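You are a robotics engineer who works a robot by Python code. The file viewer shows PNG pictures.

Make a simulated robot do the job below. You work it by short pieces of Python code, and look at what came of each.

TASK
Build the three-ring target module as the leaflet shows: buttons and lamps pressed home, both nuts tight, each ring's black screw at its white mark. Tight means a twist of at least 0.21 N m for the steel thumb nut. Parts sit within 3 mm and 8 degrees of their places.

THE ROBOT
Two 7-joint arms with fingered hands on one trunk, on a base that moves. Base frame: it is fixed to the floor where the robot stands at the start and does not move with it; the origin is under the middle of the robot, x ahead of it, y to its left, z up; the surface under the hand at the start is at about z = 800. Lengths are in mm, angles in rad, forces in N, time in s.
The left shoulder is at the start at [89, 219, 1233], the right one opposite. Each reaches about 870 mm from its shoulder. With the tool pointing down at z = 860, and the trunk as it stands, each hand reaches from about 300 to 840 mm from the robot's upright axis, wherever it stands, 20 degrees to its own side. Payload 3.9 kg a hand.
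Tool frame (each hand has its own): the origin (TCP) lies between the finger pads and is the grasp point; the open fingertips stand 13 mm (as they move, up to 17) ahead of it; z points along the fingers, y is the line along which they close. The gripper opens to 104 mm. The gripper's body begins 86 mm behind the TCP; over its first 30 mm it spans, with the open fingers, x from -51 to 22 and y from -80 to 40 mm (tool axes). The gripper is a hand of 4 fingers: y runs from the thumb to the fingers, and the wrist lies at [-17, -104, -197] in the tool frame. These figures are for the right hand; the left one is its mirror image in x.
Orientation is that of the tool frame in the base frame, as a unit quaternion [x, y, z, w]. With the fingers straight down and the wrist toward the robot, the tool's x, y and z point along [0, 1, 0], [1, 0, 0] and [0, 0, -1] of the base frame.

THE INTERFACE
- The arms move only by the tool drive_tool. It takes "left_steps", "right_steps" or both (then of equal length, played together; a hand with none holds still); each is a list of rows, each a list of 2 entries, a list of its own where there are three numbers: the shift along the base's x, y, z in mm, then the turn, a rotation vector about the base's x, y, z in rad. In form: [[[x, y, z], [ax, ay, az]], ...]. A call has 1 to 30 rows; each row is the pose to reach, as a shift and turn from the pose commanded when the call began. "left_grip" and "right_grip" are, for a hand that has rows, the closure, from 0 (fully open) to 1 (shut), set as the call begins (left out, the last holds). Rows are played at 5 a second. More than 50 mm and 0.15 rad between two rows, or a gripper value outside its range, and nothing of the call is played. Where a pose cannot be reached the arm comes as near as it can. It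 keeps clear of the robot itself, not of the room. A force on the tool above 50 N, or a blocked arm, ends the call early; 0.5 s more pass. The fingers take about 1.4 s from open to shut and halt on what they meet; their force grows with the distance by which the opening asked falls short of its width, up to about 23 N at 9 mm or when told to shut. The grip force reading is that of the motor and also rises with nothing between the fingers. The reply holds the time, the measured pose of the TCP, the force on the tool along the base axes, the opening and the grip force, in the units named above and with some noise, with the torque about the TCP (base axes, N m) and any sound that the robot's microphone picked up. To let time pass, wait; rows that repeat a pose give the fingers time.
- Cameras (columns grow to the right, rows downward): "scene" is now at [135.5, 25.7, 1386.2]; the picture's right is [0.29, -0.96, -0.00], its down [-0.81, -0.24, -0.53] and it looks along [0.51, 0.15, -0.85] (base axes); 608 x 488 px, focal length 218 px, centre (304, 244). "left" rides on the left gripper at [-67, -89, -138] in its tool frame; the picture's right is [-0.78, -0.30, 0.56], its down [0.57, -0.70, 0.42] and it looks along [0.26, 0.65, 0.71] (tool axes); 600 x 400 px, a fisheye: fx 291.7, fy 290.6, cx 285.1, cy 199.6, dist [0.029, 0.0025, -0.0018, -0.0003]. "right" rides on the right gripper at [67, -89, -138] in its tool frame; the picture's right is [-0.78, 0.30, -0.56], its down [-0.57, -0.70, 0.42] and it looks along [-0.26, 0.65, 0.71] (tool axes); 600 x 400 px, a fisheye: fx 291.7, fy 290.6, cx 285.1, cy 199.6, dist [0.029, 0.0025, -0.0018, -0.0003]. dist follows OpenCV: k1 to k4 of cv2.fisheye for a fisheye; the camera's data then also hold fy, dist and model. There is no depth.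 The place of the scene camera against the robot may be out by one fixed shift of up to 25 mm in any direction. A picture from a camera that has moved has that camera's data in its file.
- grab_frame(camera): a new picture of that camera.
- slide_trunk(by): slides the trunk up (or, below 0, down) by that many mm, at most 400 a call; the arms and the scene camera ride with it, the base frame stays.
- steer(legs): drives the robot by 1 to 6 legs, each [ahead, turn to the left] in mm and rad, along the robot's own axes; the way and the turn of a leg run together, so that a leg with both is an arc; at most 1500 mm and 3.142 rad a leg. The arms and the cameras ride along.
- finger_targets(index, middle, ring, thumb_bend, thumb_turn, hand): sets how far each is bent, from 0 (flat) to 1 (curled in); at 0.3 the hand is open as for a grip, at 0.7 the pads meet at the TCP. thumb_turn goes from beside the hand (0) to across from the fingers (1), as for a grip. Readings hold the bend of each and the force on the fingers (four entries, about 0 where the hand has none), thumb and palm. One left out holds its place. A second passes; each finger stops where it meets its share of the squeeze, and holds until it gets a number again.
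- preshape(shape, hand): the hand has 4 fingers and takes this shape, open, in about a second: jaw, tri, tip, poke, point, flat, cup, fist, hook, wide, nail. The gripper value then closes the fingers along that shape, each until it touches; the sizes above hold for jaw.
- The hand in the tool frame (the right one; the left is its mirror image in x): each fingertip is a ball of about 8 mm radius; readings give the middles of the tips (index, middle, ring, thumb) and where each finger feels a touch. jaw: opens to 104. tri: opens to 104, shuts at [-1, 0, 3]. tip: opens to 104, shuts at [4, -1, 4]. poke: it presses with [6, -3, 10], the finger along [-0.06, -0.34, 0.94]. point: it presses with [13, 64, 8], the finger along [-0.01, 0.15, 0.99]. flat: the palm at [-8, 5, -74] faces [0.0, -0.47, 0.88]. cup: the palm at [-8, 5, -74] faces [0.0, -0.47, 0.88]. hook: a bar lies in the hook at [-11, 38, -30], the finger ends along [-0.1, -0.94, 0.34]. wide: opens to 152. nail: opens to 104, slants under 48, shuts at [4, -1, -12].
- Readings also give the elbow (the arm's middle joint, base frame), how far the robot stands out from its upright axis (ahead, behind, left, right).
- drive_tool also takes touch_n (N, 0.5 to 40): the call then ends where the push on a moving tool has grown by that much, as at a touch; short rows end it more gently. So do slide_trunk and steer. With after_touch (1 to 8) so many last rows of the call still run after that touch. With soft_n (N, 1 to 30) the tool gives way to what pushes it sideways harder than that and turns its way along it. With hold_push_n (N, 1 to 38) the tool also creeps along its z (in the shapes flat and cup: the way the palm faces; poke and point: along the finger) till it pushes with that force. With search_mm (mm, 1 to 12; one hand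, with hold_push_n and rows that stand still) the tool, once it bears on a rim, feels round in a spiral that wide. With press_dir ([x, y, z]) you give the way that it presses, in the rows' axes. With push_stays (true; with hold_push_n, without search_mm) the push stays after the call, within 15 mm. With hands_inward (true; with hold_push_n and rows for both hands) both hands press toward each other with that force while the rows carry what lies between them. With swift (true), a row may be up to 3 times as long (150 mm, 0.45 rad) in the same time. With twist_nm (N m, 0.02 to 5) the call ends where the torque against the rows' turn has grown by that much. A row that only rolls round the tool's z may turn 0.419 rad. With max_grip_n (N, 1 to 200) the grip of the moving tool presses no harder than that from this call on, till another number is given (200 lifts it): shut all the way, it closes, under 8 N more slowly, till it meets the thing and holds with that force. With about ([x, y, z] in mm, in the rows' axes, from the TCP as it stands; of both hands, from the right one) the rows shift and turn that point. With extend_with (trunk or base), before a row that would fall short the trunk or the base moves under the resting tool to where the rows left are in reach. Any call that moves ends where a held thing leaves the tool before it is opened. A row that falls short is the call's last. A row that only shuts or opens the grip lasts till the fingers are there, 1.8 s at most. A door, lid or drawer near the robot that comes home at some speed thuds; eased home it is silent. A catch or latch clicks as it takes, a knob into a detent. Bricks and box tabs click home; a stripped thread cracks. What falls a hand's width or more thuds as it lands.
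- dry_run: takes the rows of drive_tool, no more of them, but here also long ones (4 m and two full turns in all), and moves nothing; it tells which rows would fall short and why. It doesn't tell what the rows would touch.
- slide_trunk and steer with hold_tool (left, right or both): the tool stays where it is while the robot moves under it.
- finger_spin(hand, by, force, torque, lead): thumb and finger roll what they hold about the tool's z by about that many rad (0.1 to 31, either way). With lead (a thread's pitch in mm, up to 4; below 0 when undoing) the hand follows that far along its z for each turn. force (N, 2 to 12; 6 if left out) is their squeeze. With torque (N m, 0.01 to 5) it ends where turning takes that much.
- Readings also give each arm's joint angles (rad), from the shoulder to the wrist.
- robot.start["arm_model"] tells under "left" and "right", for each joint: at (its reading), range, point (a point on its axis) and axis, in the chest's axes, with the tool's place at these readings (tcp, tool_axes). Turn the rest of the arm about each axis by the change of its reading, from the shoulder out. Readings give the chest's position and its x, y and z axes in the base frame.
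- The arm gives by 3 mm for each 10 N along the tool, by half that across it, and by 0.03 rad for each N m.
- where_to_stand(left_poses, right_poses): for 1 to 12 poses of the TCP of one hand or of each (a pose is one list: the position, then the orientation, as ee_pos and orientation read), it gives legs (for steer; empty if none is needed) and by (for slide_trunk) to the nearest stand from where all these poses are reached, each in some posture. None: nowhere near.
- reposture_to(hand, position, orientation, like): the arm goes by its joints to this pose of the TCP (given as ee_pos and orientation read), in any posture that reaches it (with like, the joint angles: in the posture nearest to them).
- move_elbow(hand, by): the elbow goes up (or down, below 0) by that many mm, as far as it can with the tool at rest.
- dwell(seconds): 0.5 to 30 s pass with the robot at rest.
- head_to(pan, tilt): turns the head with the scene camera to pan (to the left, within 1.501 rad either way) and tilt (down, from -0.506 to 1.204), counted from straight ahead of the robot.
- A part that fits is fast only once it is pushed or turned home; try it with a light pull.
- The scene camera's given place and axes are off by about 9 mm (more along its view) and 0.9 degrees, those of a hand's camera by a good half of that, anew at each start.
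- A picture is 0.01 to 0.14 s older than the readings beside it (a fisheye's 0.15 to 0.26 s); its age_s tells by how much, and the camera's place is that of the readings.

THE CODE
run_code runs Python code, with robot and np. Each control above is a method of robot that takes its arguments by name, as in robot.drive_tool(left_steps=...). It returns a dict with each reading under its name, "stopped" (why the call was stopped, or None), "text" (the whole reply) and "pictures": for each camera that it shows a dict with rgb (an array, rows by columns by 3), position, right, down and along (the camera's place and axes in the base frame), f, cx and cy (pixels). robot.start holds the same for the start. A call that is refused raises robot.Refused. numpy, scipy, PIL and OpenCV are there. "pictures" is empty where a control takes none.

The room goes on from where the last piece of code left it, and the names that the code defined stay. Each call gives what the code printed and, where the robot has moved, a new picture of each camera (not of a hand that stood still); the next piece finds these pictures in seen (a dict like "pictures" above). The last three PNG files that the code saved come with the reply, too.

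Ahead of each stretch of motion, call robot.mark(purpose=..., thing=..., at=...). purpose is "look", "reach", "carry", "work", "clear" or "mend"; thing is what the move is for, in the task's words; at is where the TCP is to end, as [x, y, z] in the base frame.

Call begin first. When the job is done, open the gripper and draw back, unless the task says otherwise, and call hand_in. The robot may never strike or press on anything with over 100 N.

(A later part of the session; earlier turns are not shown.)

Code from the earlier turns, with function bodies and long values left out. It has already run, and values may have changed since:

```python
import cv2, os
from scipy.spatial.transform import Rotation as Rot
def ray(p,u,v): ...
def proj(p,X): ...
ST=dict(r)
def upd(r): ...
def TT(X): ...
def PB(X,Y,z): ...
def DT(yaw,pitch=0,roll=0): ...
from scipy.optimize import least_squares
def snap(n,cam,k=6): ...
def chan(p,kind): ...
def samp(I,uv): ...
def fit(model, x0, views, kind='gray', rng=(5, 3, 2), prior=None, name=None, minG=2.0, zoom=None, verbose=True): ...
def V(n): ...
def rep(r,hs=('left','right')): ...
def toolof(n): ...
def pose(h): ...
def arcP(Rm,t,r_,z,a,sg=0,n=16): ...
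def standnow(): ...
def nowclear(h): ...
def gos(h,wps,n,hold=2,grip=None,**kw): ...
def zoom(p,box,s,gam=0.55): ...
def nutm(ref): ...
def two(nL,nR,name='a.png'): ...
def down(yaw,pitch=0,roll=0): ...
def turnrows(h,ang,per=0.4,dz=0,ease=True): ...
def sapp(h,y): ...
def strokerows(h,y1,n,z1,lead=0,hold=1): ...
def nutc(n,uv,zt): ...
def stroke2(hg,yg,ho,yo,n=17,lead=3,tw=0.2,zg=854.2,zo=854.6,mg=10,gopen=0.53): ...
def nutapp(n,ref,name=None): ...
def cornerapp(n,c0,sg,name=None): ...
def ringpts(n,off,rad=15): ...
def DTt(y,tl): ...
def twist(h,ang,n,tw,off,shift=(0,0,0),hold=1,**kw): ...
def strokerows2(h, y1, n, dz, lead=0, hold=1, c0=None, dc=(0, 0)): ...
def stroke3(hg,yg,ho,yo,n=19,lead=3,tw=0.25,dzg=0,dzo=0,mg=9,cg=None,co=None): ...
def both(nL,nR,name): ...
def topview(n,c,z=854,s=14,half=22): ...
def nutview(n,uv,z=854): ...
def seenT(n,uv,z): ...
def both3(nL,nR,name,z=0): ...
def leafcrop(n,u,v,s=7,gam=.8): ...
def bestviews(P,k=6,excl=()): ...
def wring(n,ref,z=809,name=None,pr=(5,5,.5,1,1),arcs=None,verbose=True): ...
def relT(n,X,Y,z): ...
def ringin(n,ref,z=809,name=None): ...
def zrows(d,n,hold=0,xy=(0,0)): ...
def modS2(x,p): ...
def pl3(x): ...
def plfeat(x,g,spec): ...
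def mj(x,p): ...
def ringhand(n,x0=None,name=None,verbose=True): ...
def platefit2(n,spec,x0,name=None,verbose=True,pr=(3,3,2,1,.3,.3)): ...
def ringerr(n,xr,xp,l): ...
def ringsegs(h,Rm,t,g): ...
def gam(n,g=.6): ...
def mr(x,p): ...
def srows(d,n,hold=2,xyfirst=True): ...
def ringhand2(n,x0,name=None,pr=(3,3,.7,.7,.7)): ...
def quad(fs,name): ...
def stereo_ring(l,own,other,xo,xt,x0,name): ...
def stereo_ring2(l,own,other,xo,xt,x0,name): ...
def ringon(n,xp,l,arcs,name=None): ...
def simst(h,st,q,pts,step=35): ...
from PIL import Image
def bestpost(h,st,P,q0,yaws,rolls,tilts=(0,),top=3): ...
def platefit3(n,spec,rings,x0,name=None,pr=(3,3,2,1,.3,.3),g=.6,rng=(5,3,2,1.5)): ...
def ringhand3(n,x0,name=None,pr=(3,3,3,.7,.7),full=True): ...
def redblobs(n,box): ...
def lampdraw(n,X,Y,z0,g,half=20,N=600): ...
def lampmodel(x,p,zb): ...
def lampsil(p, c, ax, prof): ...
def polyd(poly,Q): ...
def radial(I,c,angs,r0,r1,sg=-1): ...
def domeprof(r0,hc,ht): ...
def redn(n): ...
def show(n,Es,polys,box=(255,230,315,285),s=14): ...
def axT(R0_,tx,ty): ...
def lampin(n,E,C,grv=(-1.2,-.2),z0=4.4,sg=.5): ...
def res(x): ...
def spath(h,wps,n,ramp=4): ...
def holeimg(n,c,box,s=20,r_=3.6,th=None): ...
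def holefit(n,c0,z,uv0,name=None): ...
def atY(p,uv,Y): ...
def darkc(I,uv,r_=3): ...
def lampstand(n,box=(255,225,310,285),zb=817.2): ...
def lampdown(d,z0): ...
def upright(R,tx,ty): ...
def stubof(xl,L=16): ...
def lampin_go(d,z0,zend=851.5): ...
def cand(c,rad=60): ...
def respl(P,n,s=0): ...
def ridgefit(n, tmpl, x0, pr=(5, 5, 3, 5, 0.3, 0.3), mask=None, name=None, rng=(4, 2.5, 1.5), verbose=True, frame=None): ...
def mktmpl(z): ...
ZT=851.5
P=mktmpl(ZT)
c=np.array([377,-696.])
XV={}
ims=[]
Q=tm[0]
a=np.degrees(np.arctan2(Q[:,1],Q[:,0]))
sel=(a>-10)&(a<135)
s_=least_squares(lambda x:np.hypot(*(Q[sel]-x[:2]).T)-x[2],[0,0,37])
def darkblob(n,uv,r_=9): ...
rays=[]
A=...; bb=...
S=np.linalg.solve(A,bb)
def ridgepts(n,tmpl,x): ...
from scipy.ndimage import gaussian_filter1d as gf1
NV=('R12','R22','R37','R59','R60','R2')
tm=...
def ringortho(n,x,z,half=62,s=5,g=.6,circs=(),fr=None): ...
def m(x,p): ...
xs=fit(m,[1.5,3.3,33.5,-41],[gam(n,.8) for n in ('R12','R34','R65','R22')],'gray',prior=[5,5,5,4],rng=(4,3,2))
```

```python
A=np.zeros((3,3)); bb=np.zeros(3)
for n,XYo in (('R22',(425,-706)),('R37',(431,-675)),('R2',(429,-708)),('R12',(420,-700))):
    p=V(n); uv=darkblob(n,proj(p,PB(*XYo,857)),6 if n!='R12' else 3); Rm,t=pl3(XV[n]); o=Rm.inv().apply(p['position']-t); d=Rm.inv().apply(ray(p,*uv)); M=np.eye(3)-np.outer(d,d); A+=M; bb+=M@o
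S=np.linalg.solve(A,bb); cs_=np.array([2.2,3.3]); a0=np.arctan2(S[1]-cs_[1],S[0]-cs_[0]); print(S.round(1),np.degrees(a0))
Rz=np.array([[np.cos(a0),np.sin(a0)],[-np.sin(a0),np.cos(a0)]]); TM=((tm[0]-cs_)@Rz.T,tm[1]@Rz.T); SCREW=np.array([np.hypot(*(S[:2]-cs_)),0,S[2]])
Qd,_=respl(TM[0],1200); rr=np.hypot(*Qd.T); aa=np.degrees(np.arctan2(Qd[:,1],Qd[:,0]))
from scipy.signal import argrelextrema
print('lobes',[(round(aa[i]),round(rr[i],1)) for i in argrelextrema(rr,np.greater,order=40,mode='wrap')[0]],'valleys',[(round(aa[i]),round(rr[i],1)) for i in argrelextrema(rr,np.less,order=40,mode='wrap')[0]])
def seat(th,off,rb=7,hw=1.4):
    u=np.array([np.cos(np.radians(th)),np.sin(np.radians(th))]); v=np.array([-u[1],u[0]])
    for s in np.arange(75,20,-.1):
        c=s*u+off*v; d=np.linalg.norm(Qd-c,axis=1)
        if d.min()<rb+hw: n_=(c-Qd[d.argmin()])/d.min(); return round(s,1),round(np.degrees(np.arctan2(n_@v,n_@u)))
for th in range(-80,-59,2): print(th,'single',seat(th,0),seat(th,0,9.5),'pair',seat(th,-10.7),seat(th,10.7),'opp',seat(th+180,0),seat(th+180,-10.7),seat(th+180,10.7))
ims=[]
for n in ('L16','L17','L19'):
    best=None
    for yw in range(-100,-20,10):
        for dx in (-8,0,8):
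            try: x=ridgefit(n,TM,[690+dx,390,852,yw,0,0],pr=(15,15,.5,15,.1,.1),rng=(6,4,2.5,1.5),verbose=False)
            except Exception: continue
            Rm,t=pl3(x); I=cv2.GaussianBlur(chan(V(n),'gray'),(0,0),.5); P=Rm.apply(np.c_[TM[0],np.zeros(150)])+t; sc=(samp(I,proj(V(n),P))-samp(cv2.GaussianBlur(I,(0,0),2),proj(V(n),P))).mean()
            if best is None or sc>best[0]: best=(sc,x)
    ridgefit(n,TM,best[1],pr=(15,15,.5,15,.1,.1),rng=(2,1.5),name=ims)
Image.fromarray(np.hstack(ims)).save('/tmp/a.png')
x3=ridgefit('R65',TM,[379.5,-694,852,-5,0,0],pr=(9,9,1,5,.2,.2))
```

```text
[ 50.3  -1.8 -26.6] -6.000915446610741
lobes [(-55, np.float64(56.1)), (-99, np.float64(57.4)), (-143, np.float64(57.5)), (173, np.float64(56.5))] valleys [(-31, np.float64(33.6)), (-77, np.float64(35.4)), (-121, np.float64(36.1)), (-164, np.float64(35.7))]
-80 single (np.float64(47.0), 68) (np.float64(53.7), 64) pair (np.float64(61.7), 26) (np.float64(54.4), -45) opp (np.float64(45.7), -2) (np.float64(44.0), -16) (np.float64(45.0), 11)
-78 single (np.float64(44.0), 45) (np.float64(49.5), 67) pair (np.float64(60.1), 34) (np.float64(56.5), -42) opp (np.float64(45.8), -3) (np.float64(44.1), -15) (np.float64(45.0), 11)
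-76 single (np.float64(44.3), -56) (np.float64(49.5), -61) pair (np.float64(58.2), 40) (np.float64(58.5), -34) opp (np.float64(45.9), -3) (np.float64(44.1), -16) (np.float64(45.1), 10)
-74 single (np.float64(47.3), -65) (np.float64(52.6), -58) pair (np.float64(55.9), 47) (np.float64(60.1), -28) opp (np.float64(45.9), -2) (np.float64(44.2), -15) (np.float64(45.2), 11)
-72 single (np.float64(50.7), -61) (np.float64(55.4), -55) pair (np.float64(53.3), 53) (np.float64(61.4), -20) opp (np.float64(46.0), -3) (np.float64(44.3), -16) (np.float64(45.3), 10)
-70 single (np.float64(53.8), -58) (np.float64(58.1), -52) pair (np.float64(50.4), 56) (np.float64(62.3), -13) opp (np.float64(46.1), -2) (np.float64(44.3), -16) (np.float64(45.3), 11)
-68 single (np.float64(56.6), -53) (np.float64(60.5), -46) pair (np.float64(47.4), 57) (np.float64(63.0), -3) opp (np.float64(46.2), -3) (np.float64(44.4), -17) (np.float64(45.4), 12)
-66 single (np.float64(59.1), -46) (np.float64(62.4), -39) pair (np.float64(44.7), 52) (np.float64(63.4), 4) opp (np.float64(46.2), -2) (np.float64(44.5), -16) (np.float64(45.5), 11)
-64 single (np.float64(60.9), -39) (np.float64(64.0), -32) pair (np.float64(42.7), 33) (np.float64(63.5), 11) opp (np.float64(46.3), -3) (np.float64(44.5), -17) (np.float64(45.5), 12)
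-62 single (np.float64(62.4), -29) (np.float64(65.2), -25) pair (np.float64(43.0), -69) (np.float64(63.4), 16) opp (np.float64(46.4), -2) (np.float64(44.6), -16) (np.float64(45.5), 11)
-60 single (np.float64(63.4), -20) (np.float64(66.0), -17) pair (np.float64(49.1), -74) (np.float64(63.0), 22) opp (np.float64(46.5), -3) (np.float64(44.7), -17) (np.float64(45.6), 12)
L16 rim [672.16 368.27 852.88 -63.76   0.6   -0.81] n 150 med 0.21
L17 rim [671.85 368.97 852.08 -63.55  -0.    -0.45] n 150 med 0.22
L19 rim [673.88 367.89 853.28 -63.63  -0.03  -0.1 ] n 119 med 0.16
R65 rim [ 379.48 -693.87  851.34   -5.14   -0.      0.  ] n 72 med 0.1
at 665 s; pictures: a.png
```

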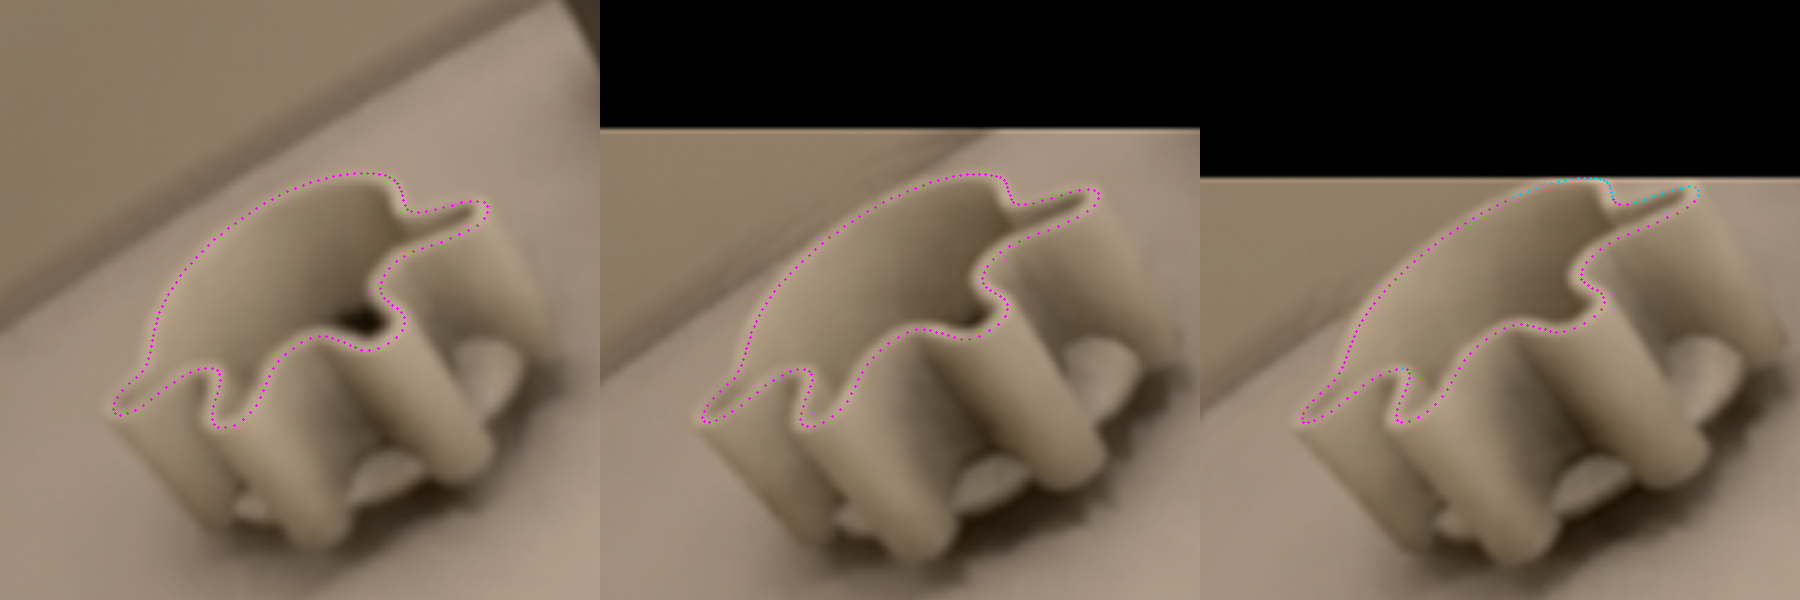

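```python
deep=standnow(); norm=(deep[0]-125,deep[1],deep[2],deep[3]); qL=np.array(ST['left_joint angles']); qR=np.array(ST['right_joint angles']); print(deep,qL,qR)
print('LEFT deep'); q=simst('left',deep,qL,[(TT(pose('left')[0]),pose('left')[1]),((600,150,930),DT(-50)),((660,330,915),DT(20)),((672,368,885),DT(39)),((672,368,843),DT(39)),((660,350,925),DT(30)),((560,200,930),DT(-30))])
print('LEFT norm'); q2=simst('left',norm,q,[((435,200,930),DT(-30)),((420,0,930),DT(-85)),((400,-230,925),DT(-110)),((397,-358,915),DT(-115)),((397,-358,878),DT(-115))])
print('LEFT deep place'); q2=simst('left',deep,q,[((560,200,930),DT(-30)),((470,0,930),DT(-85)),((430,-230,925),DT(-110)),((397,-358,915),DT(-115)),((397,-358,878),DT(-115))])
for st,dx in ((deep,0),(norm,-125)):
    print('RIGHT',dx); q=simst('right',st,qR,[((464+dx,-543,888),DT(89)),((440,-640,900),DT(20)),((390,-690,895),DT(-50)),((380,-700,880),DT(-81)),((380,-700,843),DT(-81)),((385,-690,915),DT(-70)),((410,-590,925),DT(0)),((402,-478,915),DT(66)),((402,-478,878),DT(66))])
```

```text
(np.float64(201.3913233329406), np.float64(-301.51662456025036), np.float64(-0.35398532117164194), 1343.8) [ 1.182  1.541 -2.133  1.672 -0.386  0.77   0.834] [ 0.73   1.663 -1.656  2.321  1.99  -0.325 -1.443]
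LEFT deep
  [600 150 930] True [ 1.    1.77 -2.07  1.71  0.15  0.51  0.86] elbow [ 330.  203. 1397.] worst (57, 'thumb/B0') end [('mid/B0', 64), ('thumb/B0', 65)]
  [660 330 915] True [-0.09  1.53 -0.65  1.5   0.91 -0.26  0.87] elbow [ 285.  210. 1313.] worst (56, 'mid/B0') end [('thumb/B0', 87), ('mid/B0', 107)]
  [672 368 885] True [-0.02  1.29 -0.56  1.29  0.71 -0.48  1.09] elbow [ 296.  195. 1249.] worst (92, 'thumb/B0') end [('thumb/B0', 102), ('mid/B0', 137)]
  [672 368 843] True [ 0.05  1.17 -0.6   1.14  0.66 -0.43  1.06] elbow [ 309.  180. 1217.] worst (92, 'thumb/B0') end [('thumb/B0', 92), ('cam/B0', 111)]
  [660 350 925] True [-0.15  1.49 -0.53  1.49  0.81 -0.39  1.04] elbow [ 279.  209. 1303.] worst (94, 'thumb/B0') end [('thumb/B0', 106), ('mid/B0', 132)]
  [560 200 930] True [-0.41  1.89 -0.72  1.83  0.55  0.36  0.71] elbow [ 281.  204. 1410.] worst (63, 'mid/B0') end [('mid/B0', 64), ('thumb/B0', 78)]
LEFT norm
  [420   0 930] True [ 0.14  1.64 -0.96  1.86 -0.79  0.7   1.28] elbow [ 181.  210. 1343.] worst (127, 'ringf/L') end [('ringf/L', 127), ('mid/L', 133)]
  [ 400 -230  925] True [ 0.62  1.09 -1.22  1.9  -1.46  0.86  1.86] elbow [ 299.  148. 1233.] worst (122, 'ringf/L') end [('fore2/L', 127), ('wr/L', 133)]
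  [ 397 -358  915] True [ 0.78  0.67 -1.31  1.69 -1.62  0.9   2.07] elbow [ 364.   51. 1187.] worst (109, 'fore2/L') end [('fore2/L', 109), ('wr/L', 115)]
  [ 397 -358  878] True [ 0.73  0.63 -1.34  1.6  -1.62  0.86  1.99] elbow [ 356.   42. 1172.] worst (92, 'fore2/L') end [('fore2/L', 92), ('wr/L', 98)]
LEFT deep place
  [470   0 930] True [-0.29  1.81 -0.75  2.06 -0.6   0.53  1.02] elbow [ 279.  208. 1389.] worst (67, 'mid/B0') end [('ringf/L', 89), ('mid/L', 94)]
  [ 430 -230  925] True [ 0.34  1.15 -1.1   2.15 -1.73  0.86  2.02] elbow [ 363.  169. 1219.] worst (82, 'ringf/L') end [('fore2/L', 96), ('wr/L', 102)]
  [ 397 -358  915] True [ 0.47  0.68 -1.24  2.02 -2.04  1.    2.33] elbow [ 418.   69. 1136.] worst (97, 'fore2/L') end [('fore2/L', 104), ('wr/L', 110)]
  [ 397 -358  878] True [ 0.44  0.66 -1.27  1.91 -2.05  0.93  2.25] elbow [ 409.   65. 1128.] worst (86, 'fore2/L') end [('fore2/L', 86), ('wr/L', 92)]
RIGHT 0
  [ 440 -640  900] True [-1.1   0.81  0.01  2.4   0.65 -0.52 -0.16] elbow [  38. -696. 1262.] worst (71, 'ringf/L') end [('mid/B1', 104), ('ringf/B1', 113)]
  [ 390 -690  895] True [-1.08 -0.35  0.01  2.37 -0.29 -0.76  0.44] elbow [  63. -393. 1174.] worst (108, 'mid/B1') end [('mid/B1', 169), ('palm/B1', 186)]
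  [ 380 -700  880] True [-0.98 -0.35 -0.02  2.24 -0.71 -0.98  1.17] elbow [  79. -398. 1155.] worst (178, 'mid/B1') end [('cam/L', 187), ('thumb/B1', 188)]
  [ 380 -700  843] True [-0.94 -0.35  0.03  2.11 -0.74 -0.91  1.23] elbow [  86. -403. 1146.] worst (170, 'cam/L') end [('cam/L', 170), ('cam/B1', 175)]
  [ 385 -690  915] True [-1.09 -0.26 -0.1   2.38 -0.62 -0.96  1.01] elbow [  51. -411. 1175.] worst (188, 'thumb/B1') end [('mid/B1', 192), ('thumb/B1', 193)]
  [ 410 -590  925] False [-1.08  1.64 -0.41  2.39 -0.86 -0.7   2.08] elbow [ 193. -805. 1379.] worst (123, 'mid/B1') end [('mid/B1', 150), ('mid/L', 154)]
  [ 402 -478  915] True [ 0.    1.67 -1.37  2.44 -0.45 -0.2   0.91] elbow [ 274. -816. 1343.] worst (122, 'ringf/L') end [('ringf/L', 123), ('mid/L', 127)]
  [ 402 -478  878] True [-0.01  1.55 -1.38  2.31 -0.47 -0.2   0.89] elbow [ 273. -813. 1308.] worst (103, 'ringf/L') end [('ringf/L', 103), ('mid/L', 108)]
RIGHT -125
  [ 440 -640  900] True [-0.58  1.32 -0.34  2.18  0.38 -0.41  0.62] elbow [  67. -798. 1276.] worst (104, 'mid/B1') end [('mid/B1', 104), ('ringf/B1', 113)]
  [ 390 -690  895] True [-0.71  0.48 -0.19  2.21 -0.32 -1.16  1.27] elbow [ -33. -636. 1137.] worst (108, 'mid/B1') end [('mid/B1', 169), ('palm/B1', 186)]
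  [ 380 -700  880] True [-0.57  0.24 -0.17  2.09 -0.49 -1.48  1.56] elbow [   3. -577. 1093.] worst (178, 'mid/B1') end [('cam/L', 187), ('thumb/B1', 188)]
  [ 380 -700  843] True [-0.56  0.23 -0.18  1.97 -0.51 -1.39  1.62] elbow [   7. -576. 1091.] worst (170, 'cam/L') end [('cam/L', 170), ('cam/B1', 175)]
  [ 385 -690  915] True [-0.62  0.31 -0.19  2.23 -0.44 -1.45  1.42] elbow [ -12. -595. 1106.] worst (188, 'thumb/B1') end [('mid/B1', 192), ('thumb/B1', 193)]
  [ 410 -590  925] True [-0.72  0.88 -0.3   2.38 -0.   -0.83  0.79] elbow [ -11. -728. 1199.] worst (149, 'mid/B1') end [('mid/B1', 150), ('mid/L', 154)]
  [ 402 -478  915] True [ 0.04  1.43 -0.94  2.4   0.81 -0.49 -0.11] elbow [ 167. -808. 1280.] worst (122, 'ringf/L') end [('ringf/L', 123), ('mid/L', 127)]
  [ 402 -478  878] True [ 0.03  1.33 -0.99  2.29  0.78 -0.47 -0.15] elbow [ 165. -800. 1252.] worst (103, 'ringf/L') end [('ringf/L', 103), ('mid/L', 108)]
at 665 s; pictures: none, as the robot has not moved
```

```python
def unwrap(n,x,r_,ar=(20,175),zr=(-55,5),s=8):
    p=gam(n,.8); Rm,t=pl3(x); a=np.radians(np.arange(ar[0],ar[1],1/s*57.3/r_)); z=np.arange(zr[1],zr[0],-1/s); A,Z=np.meshgrid(a,z)
    P=Rm.apply(np.c_[r_*np.cos(A).ravel()-1.5,r_*np.sin(A).ravel(),Z.ravel()])+t; uv=proj(p,P).astype(np.float32).reshape(*A.shape,2); im=cv2.remap(p['rgb'],uv[...,0],uv[...,1],cv2.INTER_CUBIC)
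    im=np.clip((im.astype(float)-im.mean())*2.5+140,0,255).astype(np.uint8)
    for d in range(30,175,15): u=int((d-ar[0])/57.3*r_*s); cv2.line(im,(u,0),(u,8),(255,0,255)); cv2.putText(im,str(d),(u-10,20),0,.4,(255,0,255))
    for zz in range(0,-55,-10): v=int((zr[1]-zz)*s); cv2.line(im,(0,v),(8,v),(255,0,255)); cv2.putText(im,str(zz),(10,v+4),0,.4,(255,0,255))
    return im
ims=[]
for n in ('R37','L6','L14','R104'):
    x=ridgefit(n,TM,[378,-693,852.3,-5.2,0,0],pr=(6,6,1,2,.2,.2),rng=(5,3,1.5)); ims.append(unwrap(n,x,39.3))
Image.fromarray(np.vstack([np.hstack(ims[:2]),np.hstack(ims[2:])])).save('/tmp/a.png')
```

```text
R37 rim [ 375.5  -691.1   852.56   -5.26   -0.48    0.38] n 144 med 0.12
L6 rim [ 375.65 -696.67  852.56   -4.96   -3.05    0.02] n 39 med 0.09
L14 rim [ 376.2  -693.01  852.07   -5.78   -0.33    0.88] n 96 med 0.12
R104 rim [ 379.02 -693.1   852.25   -5.18   -0.     -0.  ] n 18 med 0.0
at 665 s; pictures: a.png
```

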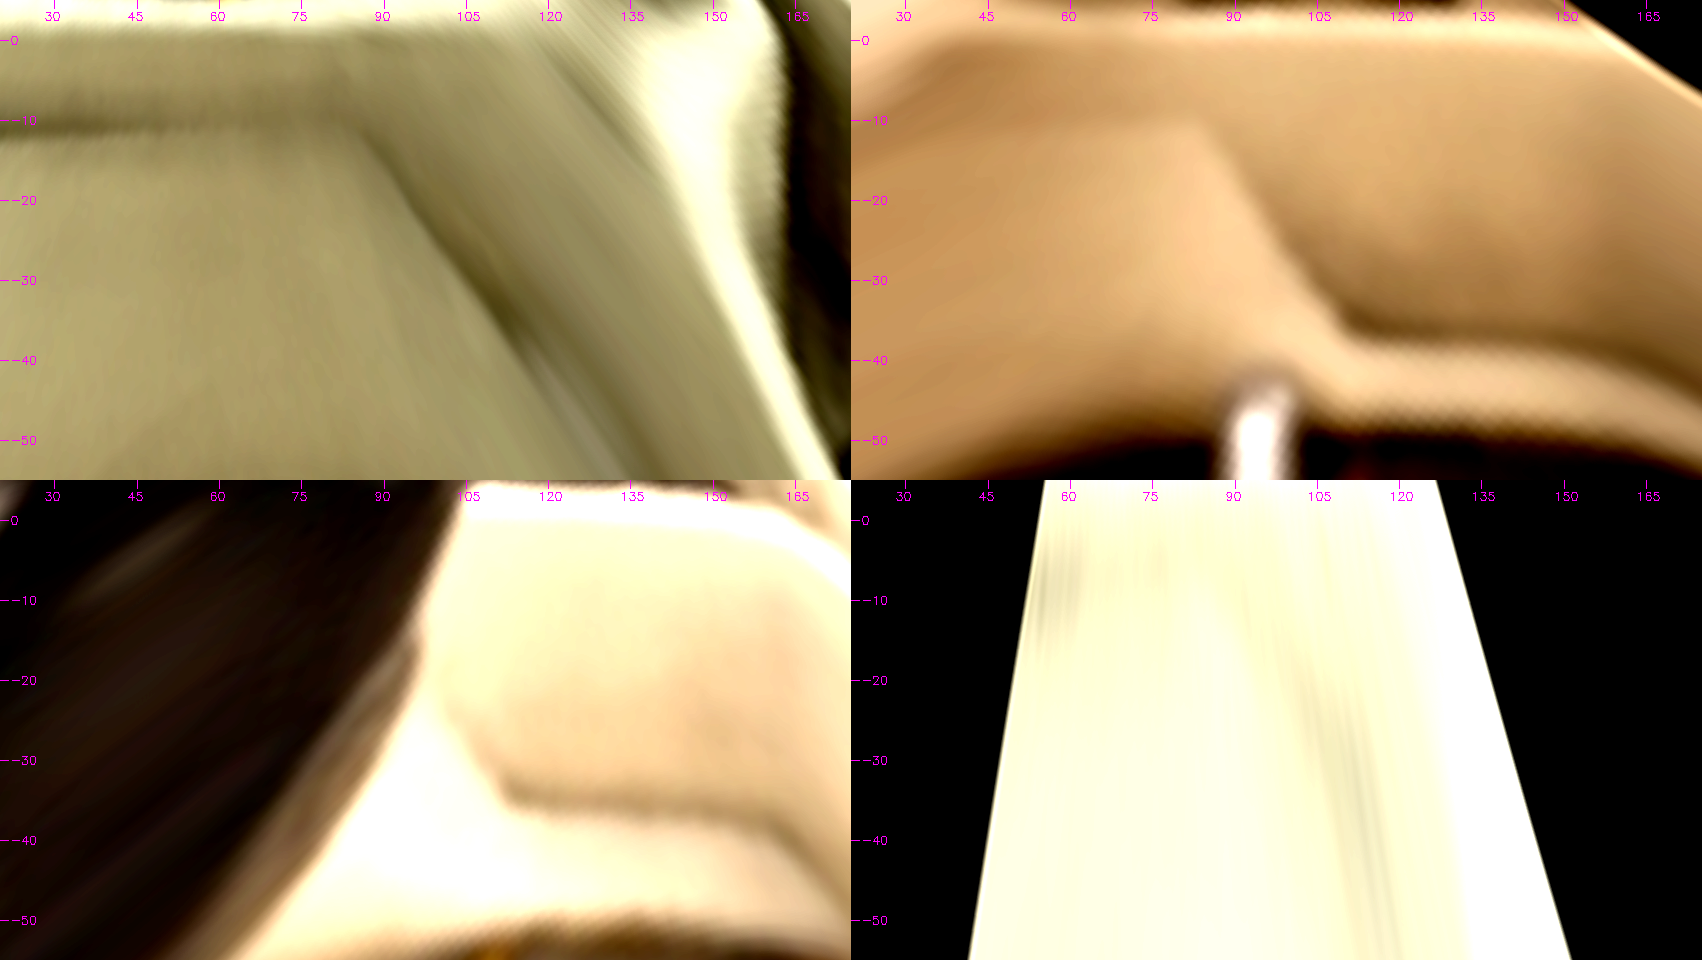

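```python
robot.mark(purpose='reach',thing='beige ring',at=PB(672,368,847).tolist())
wps=[(PB(600,150,925),DT(-52)),(PB(658,325,905),DT(18)),(PB(672,368,882),DT(39.4))]
r=gos('left',wps,22); nowclear('left')
p=snap('L81','left',8); ims=[]
x2=ridgefit('L81',TM,[672,368,852.3,-63.6,0,0],pr=(12,12,1.5,6,.3,.3),rng=(12,8,4,2.5,1.5),name='/tmp/a.png')
```

```text
t 670.2 stopped: None
  left T [671.9 368.3 881.6] yawT 39.5 tiltT [0.1 0.2] F [ 0.2 -0.4  0.7] Tq [ 0.02 -0.02  0.04] gap 100.5 gf 0.0 [0.0, 0.0, 0.0, 0.0, 0.0, 0.1]
left [-0.009, 1.29, -0.56, 1.286, 0.707, -0.49, 1.096] elbow [ 293.6  193.6 1247.1] [('thumb/B0', 102), ('palm/B0', 136), ('mid/B0', 137)]
L81 rim [669.38 367.95 852.85 -62.51  -0.81  -0.11] n 82 med 0.19
at 670 s; pictures: scene, left, a.png
```

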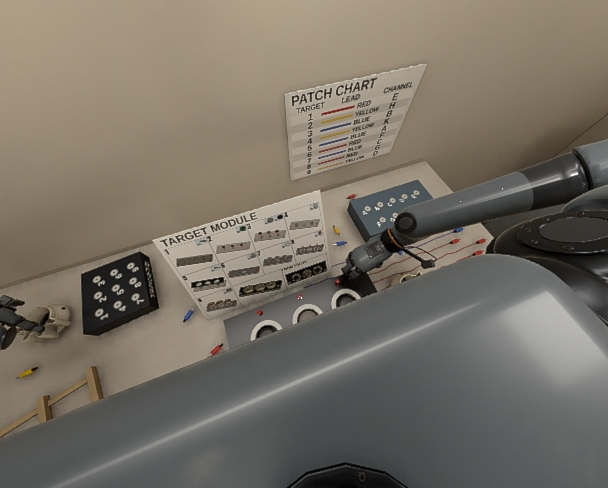

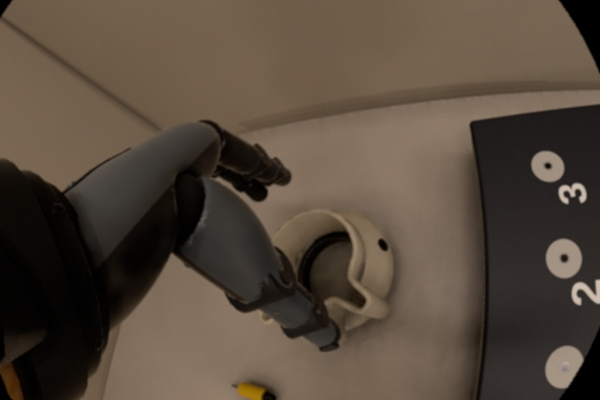

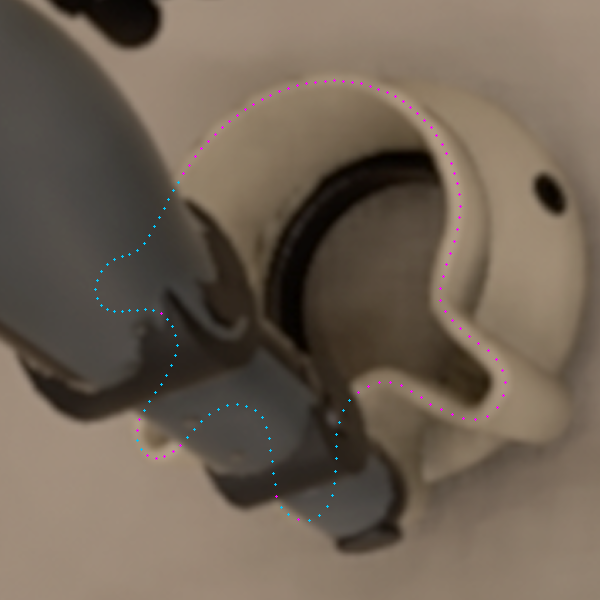

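```python
def beige_in_tool(n,x):
    p0,R0_=toolof(n); Rm,t=pl3(x); o=R0_.inv().apply(t-p0); v=R0_.inv().apply(Rm.apply([np.cos(np.radians(-77)),np.sin(np.radians(-77)),0])); up=R0_.inv().apply(Rm.apply([0,0,1]))
    print(n,'rim centre in tool',o.round(1),'valley dir from +y %.1f'%np.degrees(np.arctan2(v[0],v[1])),'up',np.degrees(up[:2]).round(1)); return o
beige_in_tool('L81',x2)
Rg=DT(x2[3]-77+180); c=relT('L81',x2[0],x2[1],x2[2]); tg=c-Rg.apply([0.3,1,0]); a=tg.copy(); a[2]=872; tg[2]=847; print(TT(tg))
r=gos('left',[(a,Rg),(tg,Rg)],6); print(r.get('left_touch'),ST['left_fingertips'])
p=snap('L82','left',8); x2=ridgefit('L82',TM,[x2[0],x2[1],852.5,x2[3],0,0],pr=(5,5,1.5,3,.3,.3),rng=(6,4,2.5,1.5),name='/tmp/a.png'); beige_in_tool('L82',x2)
```

```text
L81 rim centre in tool [ 1.1 -1.3 28. ] valley dir from +y -179.0 up [0.1 1. ]
[669.6 367.5 847. ]
t 671.9 stopped: None
  left T [669.7 366.5 847.1] yawT 40.4 tiltT [-0.1 -0.3] F [-0.1 -0.3  0.7] Tq [-0.01 -0.01 -0.02] gap 100.5 gf 0.2 [0.0, 0.0, 0.0, 0.1, 0.1, 0.0]
None [[-13.1, 56.6, 2.4], [11.2, 60.5, 4.0], [29.5, -6.8, -53.8], [0.1, -59.2, 0.3]]
L82 rim [671.89 369.18 849.61 -62.92   0.06  -2.07] n 59 med 0.11
L82 rim centre in tool [ 1.2  3.7 -3.4] valley dir from +y 179.7 up [1.9 0.2]
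at 672 s; pictures: scene, left, a.png
```

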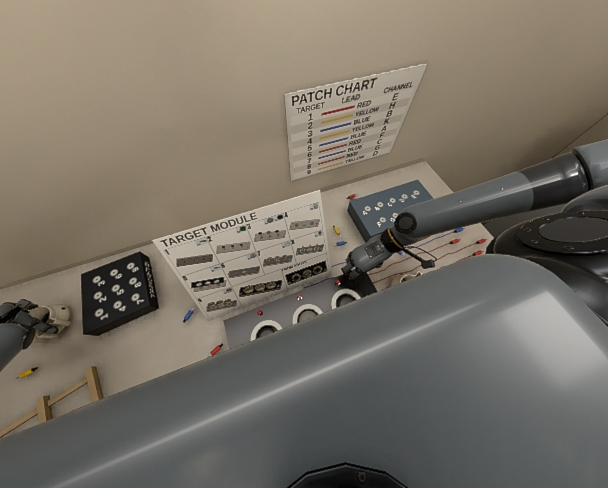

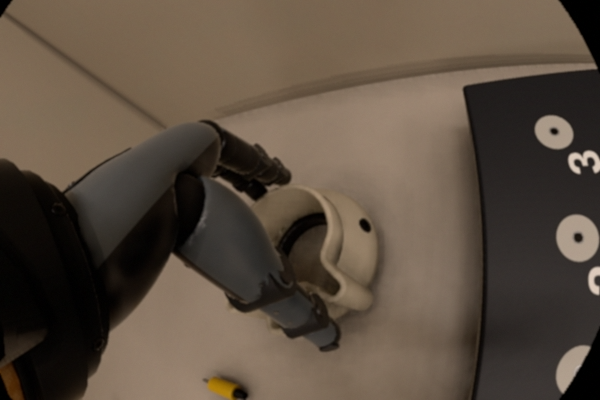

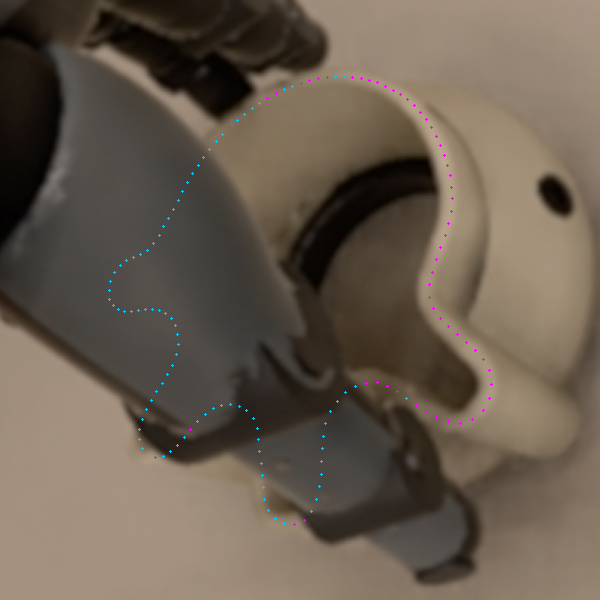

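```python
x2b=ridgefit('L82',TM,[669.5,368,852.3,-62.7,0,0],pr=(5,5,.2,3,.03,.03),rng=(4,2.5,1.5)); beige_in_tool('L82',x2b)
r=upd(robot.drive_tool(left_steps=[[[0,0,-1.5],[0,0,0]]]*6,left_grip=1.0,max_grip_n=10)); rep(r,('left',)); print(r.get('left_touch'),ST['left_fingertips'],r.get('left_mean force'))
p=snap('L83','left',8); x2c=ridgefit('L83',TM,x2b,pr=(5,5,.5,3,.1,.1),rng=(6,4,2.5,1.5),name='/tmp/a.png'); beige_in_tool('L83',x2c)
```

```text
L82 rim [671.92 369.38 850.42 -62.9   -0.    -0.  ] n 58 med 0.12
L82 rim centre in tool [ 1.4  3.8 -4.2] valley dir from +y 179.8 up [-0.1 -0.2]
t 673.6 stopped: None
  left T [670.7 366.8 845.7] yawT 40.4 tiltT [-0.1 -0.3] F [-1.4 -0.8  0.7] Tq [ 0.03 -0.01 -0.01] gap 87.8 gf 9.3 [0.0, 4.9, 0.0, 0.0, 5.2, 0.0]
[None, [11.5, 40.1, 4.3], None, [-1.5, -43.2, -8.8]] [[-11.6, 51.4, 5.0], [10.7, 45.4, 3.9], [29.8, -6.7, -56.2], [-0.1, -50.7, 3.4]] [-0.29, -0.15, 0.05]
L83 rim [667.84 365.08 852.1  -62.33  -0.03  -0.01] n 58 med 0.2
L83 rim centre in tool [ 1.3 -3.4 -7.2] valley dir from +y -179.6 up [-0.1 -0.1]
at 674 s; pictures: scene, left, a.png
```

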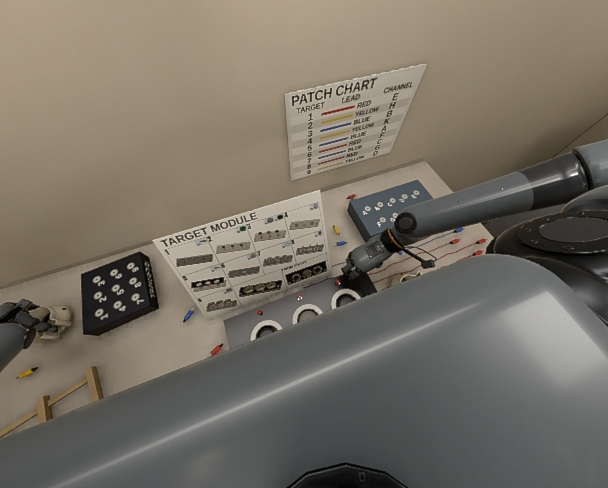

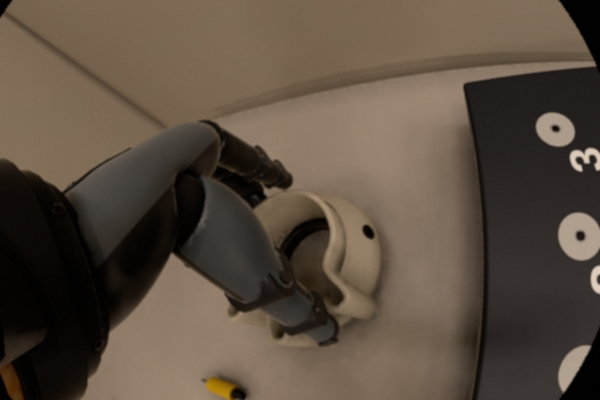

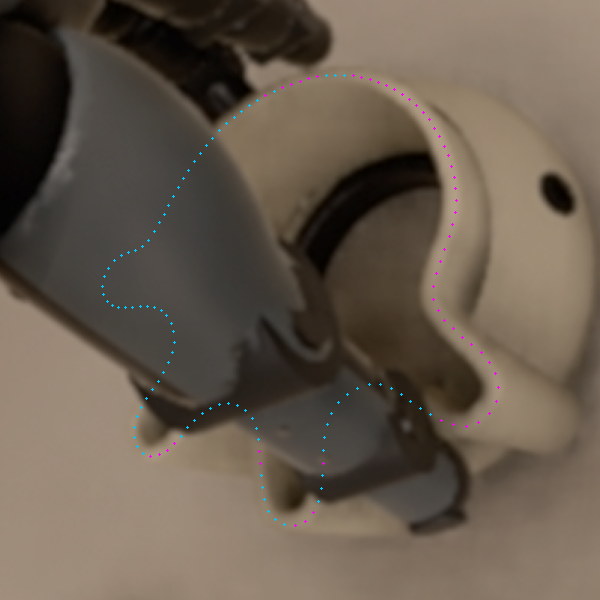

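```python
r=upd(robot.dwell(seconds=0.8)); rep(r,('left',)); print(r.get('left_touch'),ST['left_fingertips'],r.get('left_mean force'),ST['left_bend'])
p=snap('L84','left',8); x2c=ridgefit('L84',TM,x2c,pr=(5,5,1,3,.5,.5),rng=(6,4,2.5,1.5),name='/tmp/a.png'); beige_in_tool('L84',x2c)
```

```text
t 674.4 stopped: None
  left T [670.8 367.  845.9] yawT 40.4 tiltT [-0.  -0.3] F [ 0.5 -0.2  1.3] Tq [ 0.   -0.02 -0.04] gap 87.9 gf 10.0 [5.0, 5.9, 0.0, 0.0, 10.2, 0.0]
[[-10.1, 36.1, -8.2], [11.2, 38.8, 4.4], None, [-0.3, -43.8, -7.9]] [[-12.0, 48.5, 6.0], [11.1, 44.0, 4.3], [29.3, -6.6, -62.3], [1.0, -52.9, 2.8]] [-0.02, 0.1, 0.24] [0.36, 0.42, 1.0, 0.34, 0.99]
L84 rim [668.72 366.12 852.22 -61.98  -0.8    0.01] n 59 med 0.11
L84 rim centre in tool [ 1.4 -2.2 -7.1] valley dir from +y -179.3 up [-0.4  0.7]
at 674 s; pictures: scene, a.png
```

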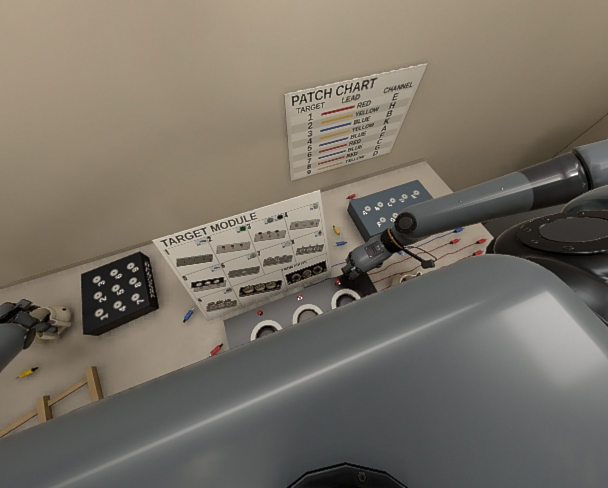

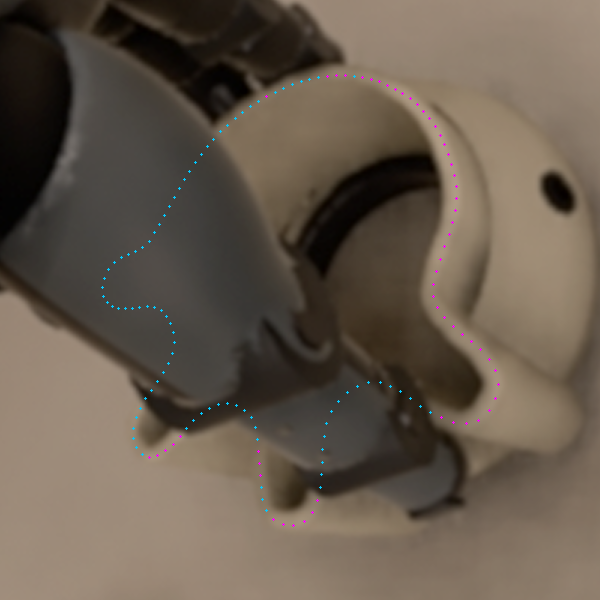

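```python
robot.mark(purpose='carry',thing='beige ring',at=PB(397,-358,882).tolist())
r=upd(robot.drive_tool(left_steps=srows((0,0,20),4,3))); rep(r,('left',)); print(r.get('left_touch'),ST['left_fingertips'],r.get('left_mean force'))
def infr(n):
    p0,R0_=toolof(n); Rb=Rot.from_matrix(np.diag([1.,-1,-1]))
    return lambda x:(R0_*Rot.from_rotvec(np.radians([x[4],x[5],0]))*Rot.from_euler('z',x[3],degrees=True)*Rb,p0+R0_.apply(x[:3]))
def tohand(n,x):
    p0,R0_=toolof(n); Rm,t=pl3(x); o=R0_.inv().apply(t-p0); e=R0_.inv().apply(Rm.apply([1,0,0])); u=R0_.inv().apply(Rm.apply([0,0,-1])); return np.array([*o,np.degrees(np.arctan2(e[1],e[0])),-np.degrees(u[1]),np.degrees(u[0])])
h0=tohand('L84',x2c); print(h0.round(2))
ha=ridgefit('L84',TM,h0,pr=(3,3,2,3,2,2),rng=(3,2,1.5),frame=infr('L84'))
p=snap('L85','left',8); hb=ridgefit('L85',TM,ha,pr=(3,3,2,3,2,2),rng=(5,3,1.5),frame=infr('L85'),name='/tmp/a.png')
Image.fromarray(np.hstack([zoom(V(n),(215,160,395,360),4,.7) for n in ('L84','L85')])).save('/tmp/b.png')
```

```text
t 675.9 stopped: None
  left T [669.  367.1 866. ] yawT 40.4 tiltT [-0.1 -0.3] F [ 0.2 -0.2 -1.6] Tq [ 0.01 -0.04  0.01] gap 86.8 gf 9.5 [4.4, 5.7, 0.0, 0.0, 9.5, 0.0]
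[[-10.2, 36.6, -7.5], [10.2, 38.8, 4.1], None, [-0.7, -44.4, -8.2]] [[-12.0, 48.5, 6.0], [11.1, 44.0, 4.3], [29.9, -4.9, -64.1], [0.1, -52.2, 3.5]] [0.13, 0.21, -0.58]
[   1.43   -2.2    -7.08 -167.69    0.7     0.37]
L84 rim [   1.42   -2.22   -7.08 -167.71    0.77    0.38] n 59 med 0.13
L85 rim [   1.62   -1.6    -6.67 -167.38    1.38    0.99] n 59 med 0.16
at 676 s; pictures: scene, left, a.png, b.png
```

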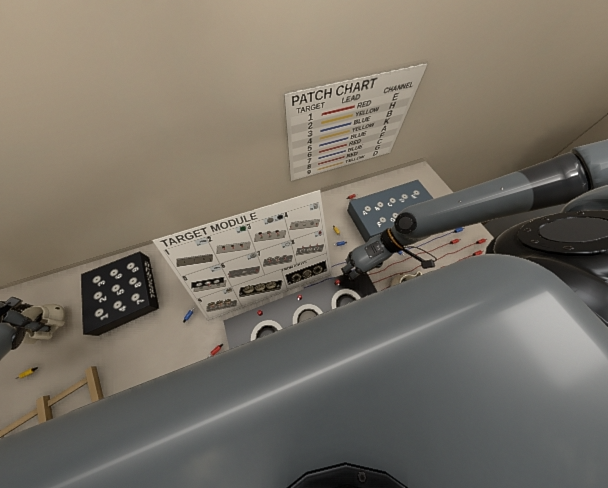

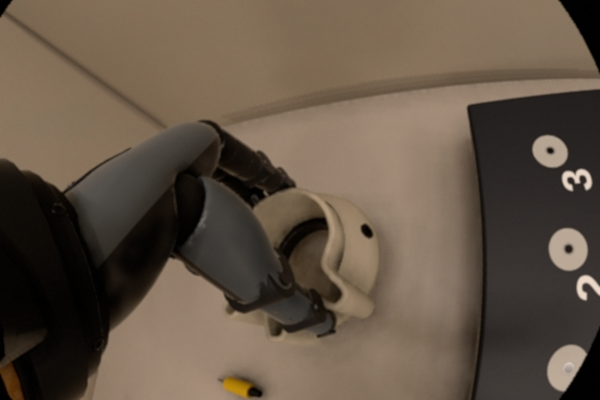

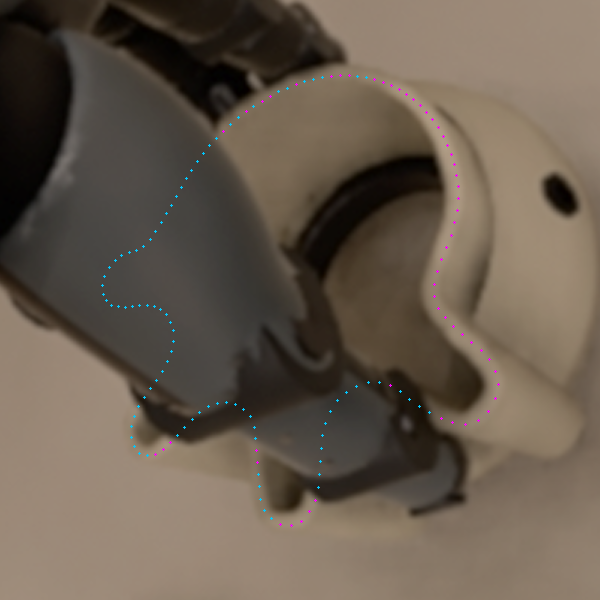

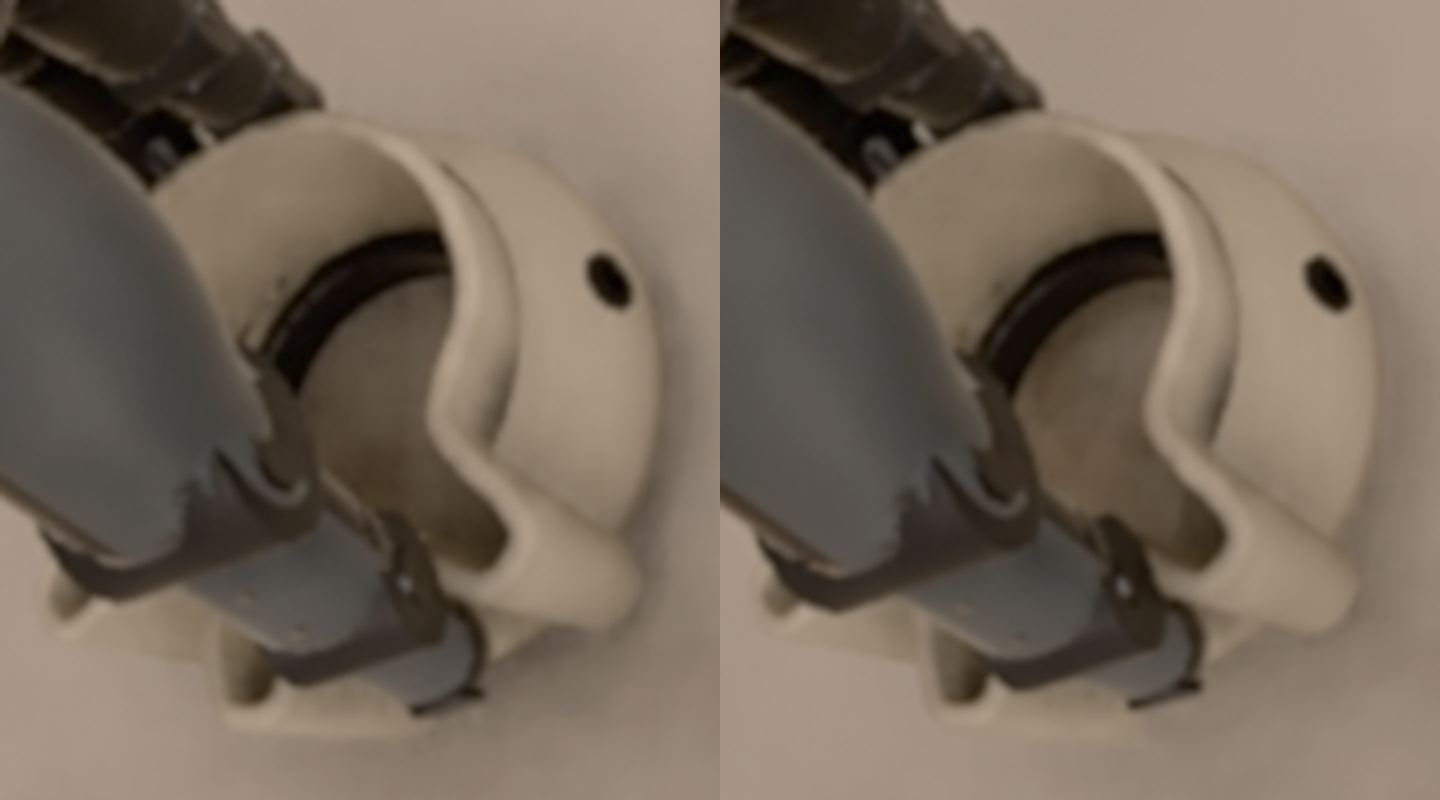

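```python
RB=Rot.from_matrix(np.diag([1.,-1,-1]))
def handrel(h): return Rot.from_rotvec(np.radians([h[4],h[5],0]))*Rot.from_euler('z',h[3],degrees=True)*RB,np.array(h[:3])
def tool_for(h,x):
    Rm,t=pl3(x); Rh,o=handrel(h); Rt=Rm*Rh.inv(); return t-Rt.apply(o),Rt
hL=np.array([1.5,-1.8,-6.9,-167.5,1.0,0.6])
wps=[(PB(665,355,905),DT(36)),(PB(620,270,932),DT(5)),(PB(560,120,935),DT(-50))]
r=gos('left',wps,20,hold=0); print(r.get('left_touch'))
r=upd(robot.steer(legs=[[-125,0]])); rep(r); print(r.get('left_touch'),standnow())
p=snap('L86','left',6); hb=ridgefit('L86',TM,hb,pr=(3,3,2,3,2,2),rng=(5,3,1.5),frame=infr('L86'),name='/tmp/a.png')
ps=snap('S28','scene',6); pr=snap('R105','right',6)
```

```text
t 680.2 stopped: None
  left T [561.3 120.4 933.7] yawT -50.0 tiltT [ 0.1 -0.1] F [ 0.1 -0.1 -1.1] Tq [-0.03  0.01  0.  ] gap 88.4 gf 10.5 [1.5, 6.7, 0.0, 0.1, 8.3, 0.0]
[[-9.8, 36.4, -7.4], [11.5, 39.0, 5.2], None, [-0.6, -43.0, -7.7]]
t 681.6 stopped: None
  left T [435.6 122.  933. ] yawT -49.7 tiltT [-0.1 -0.2] F [ 0.7  0.7 -0.2] Tq [ 0.01  0.02 -0.03] gap 88.4 gf 10.1 [1.6, 6.6, 0.0, 0.0, 8.4, 0.0]
  right T [ 341.5 -541.5  887.7] yawT 89.3 tiltT [1.2 3.1] F [ 0.3 -0.2 -0.9] Tq [ 0.01  0.03 -0.03] gap 24.4 gf 0.0 [0.0, 0.1, 0.0, 0.0, 0.0, 0.0]
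[[-9.5, 36.9, -7.7], [11.5, 39.0, 4.9], None, [-0.5, -42.8, -8.1]] (np.float64(77.47717486786206), np.float64(-301.3623191019321), np.float64(-0.2052392397447349), 1340.7)
L86 rim [   1.58   -0.16   -5.72 -167.81    0.49    0.08] n 64 med 0.15
at 682 s; pictures: scene, right, left, a.png
```

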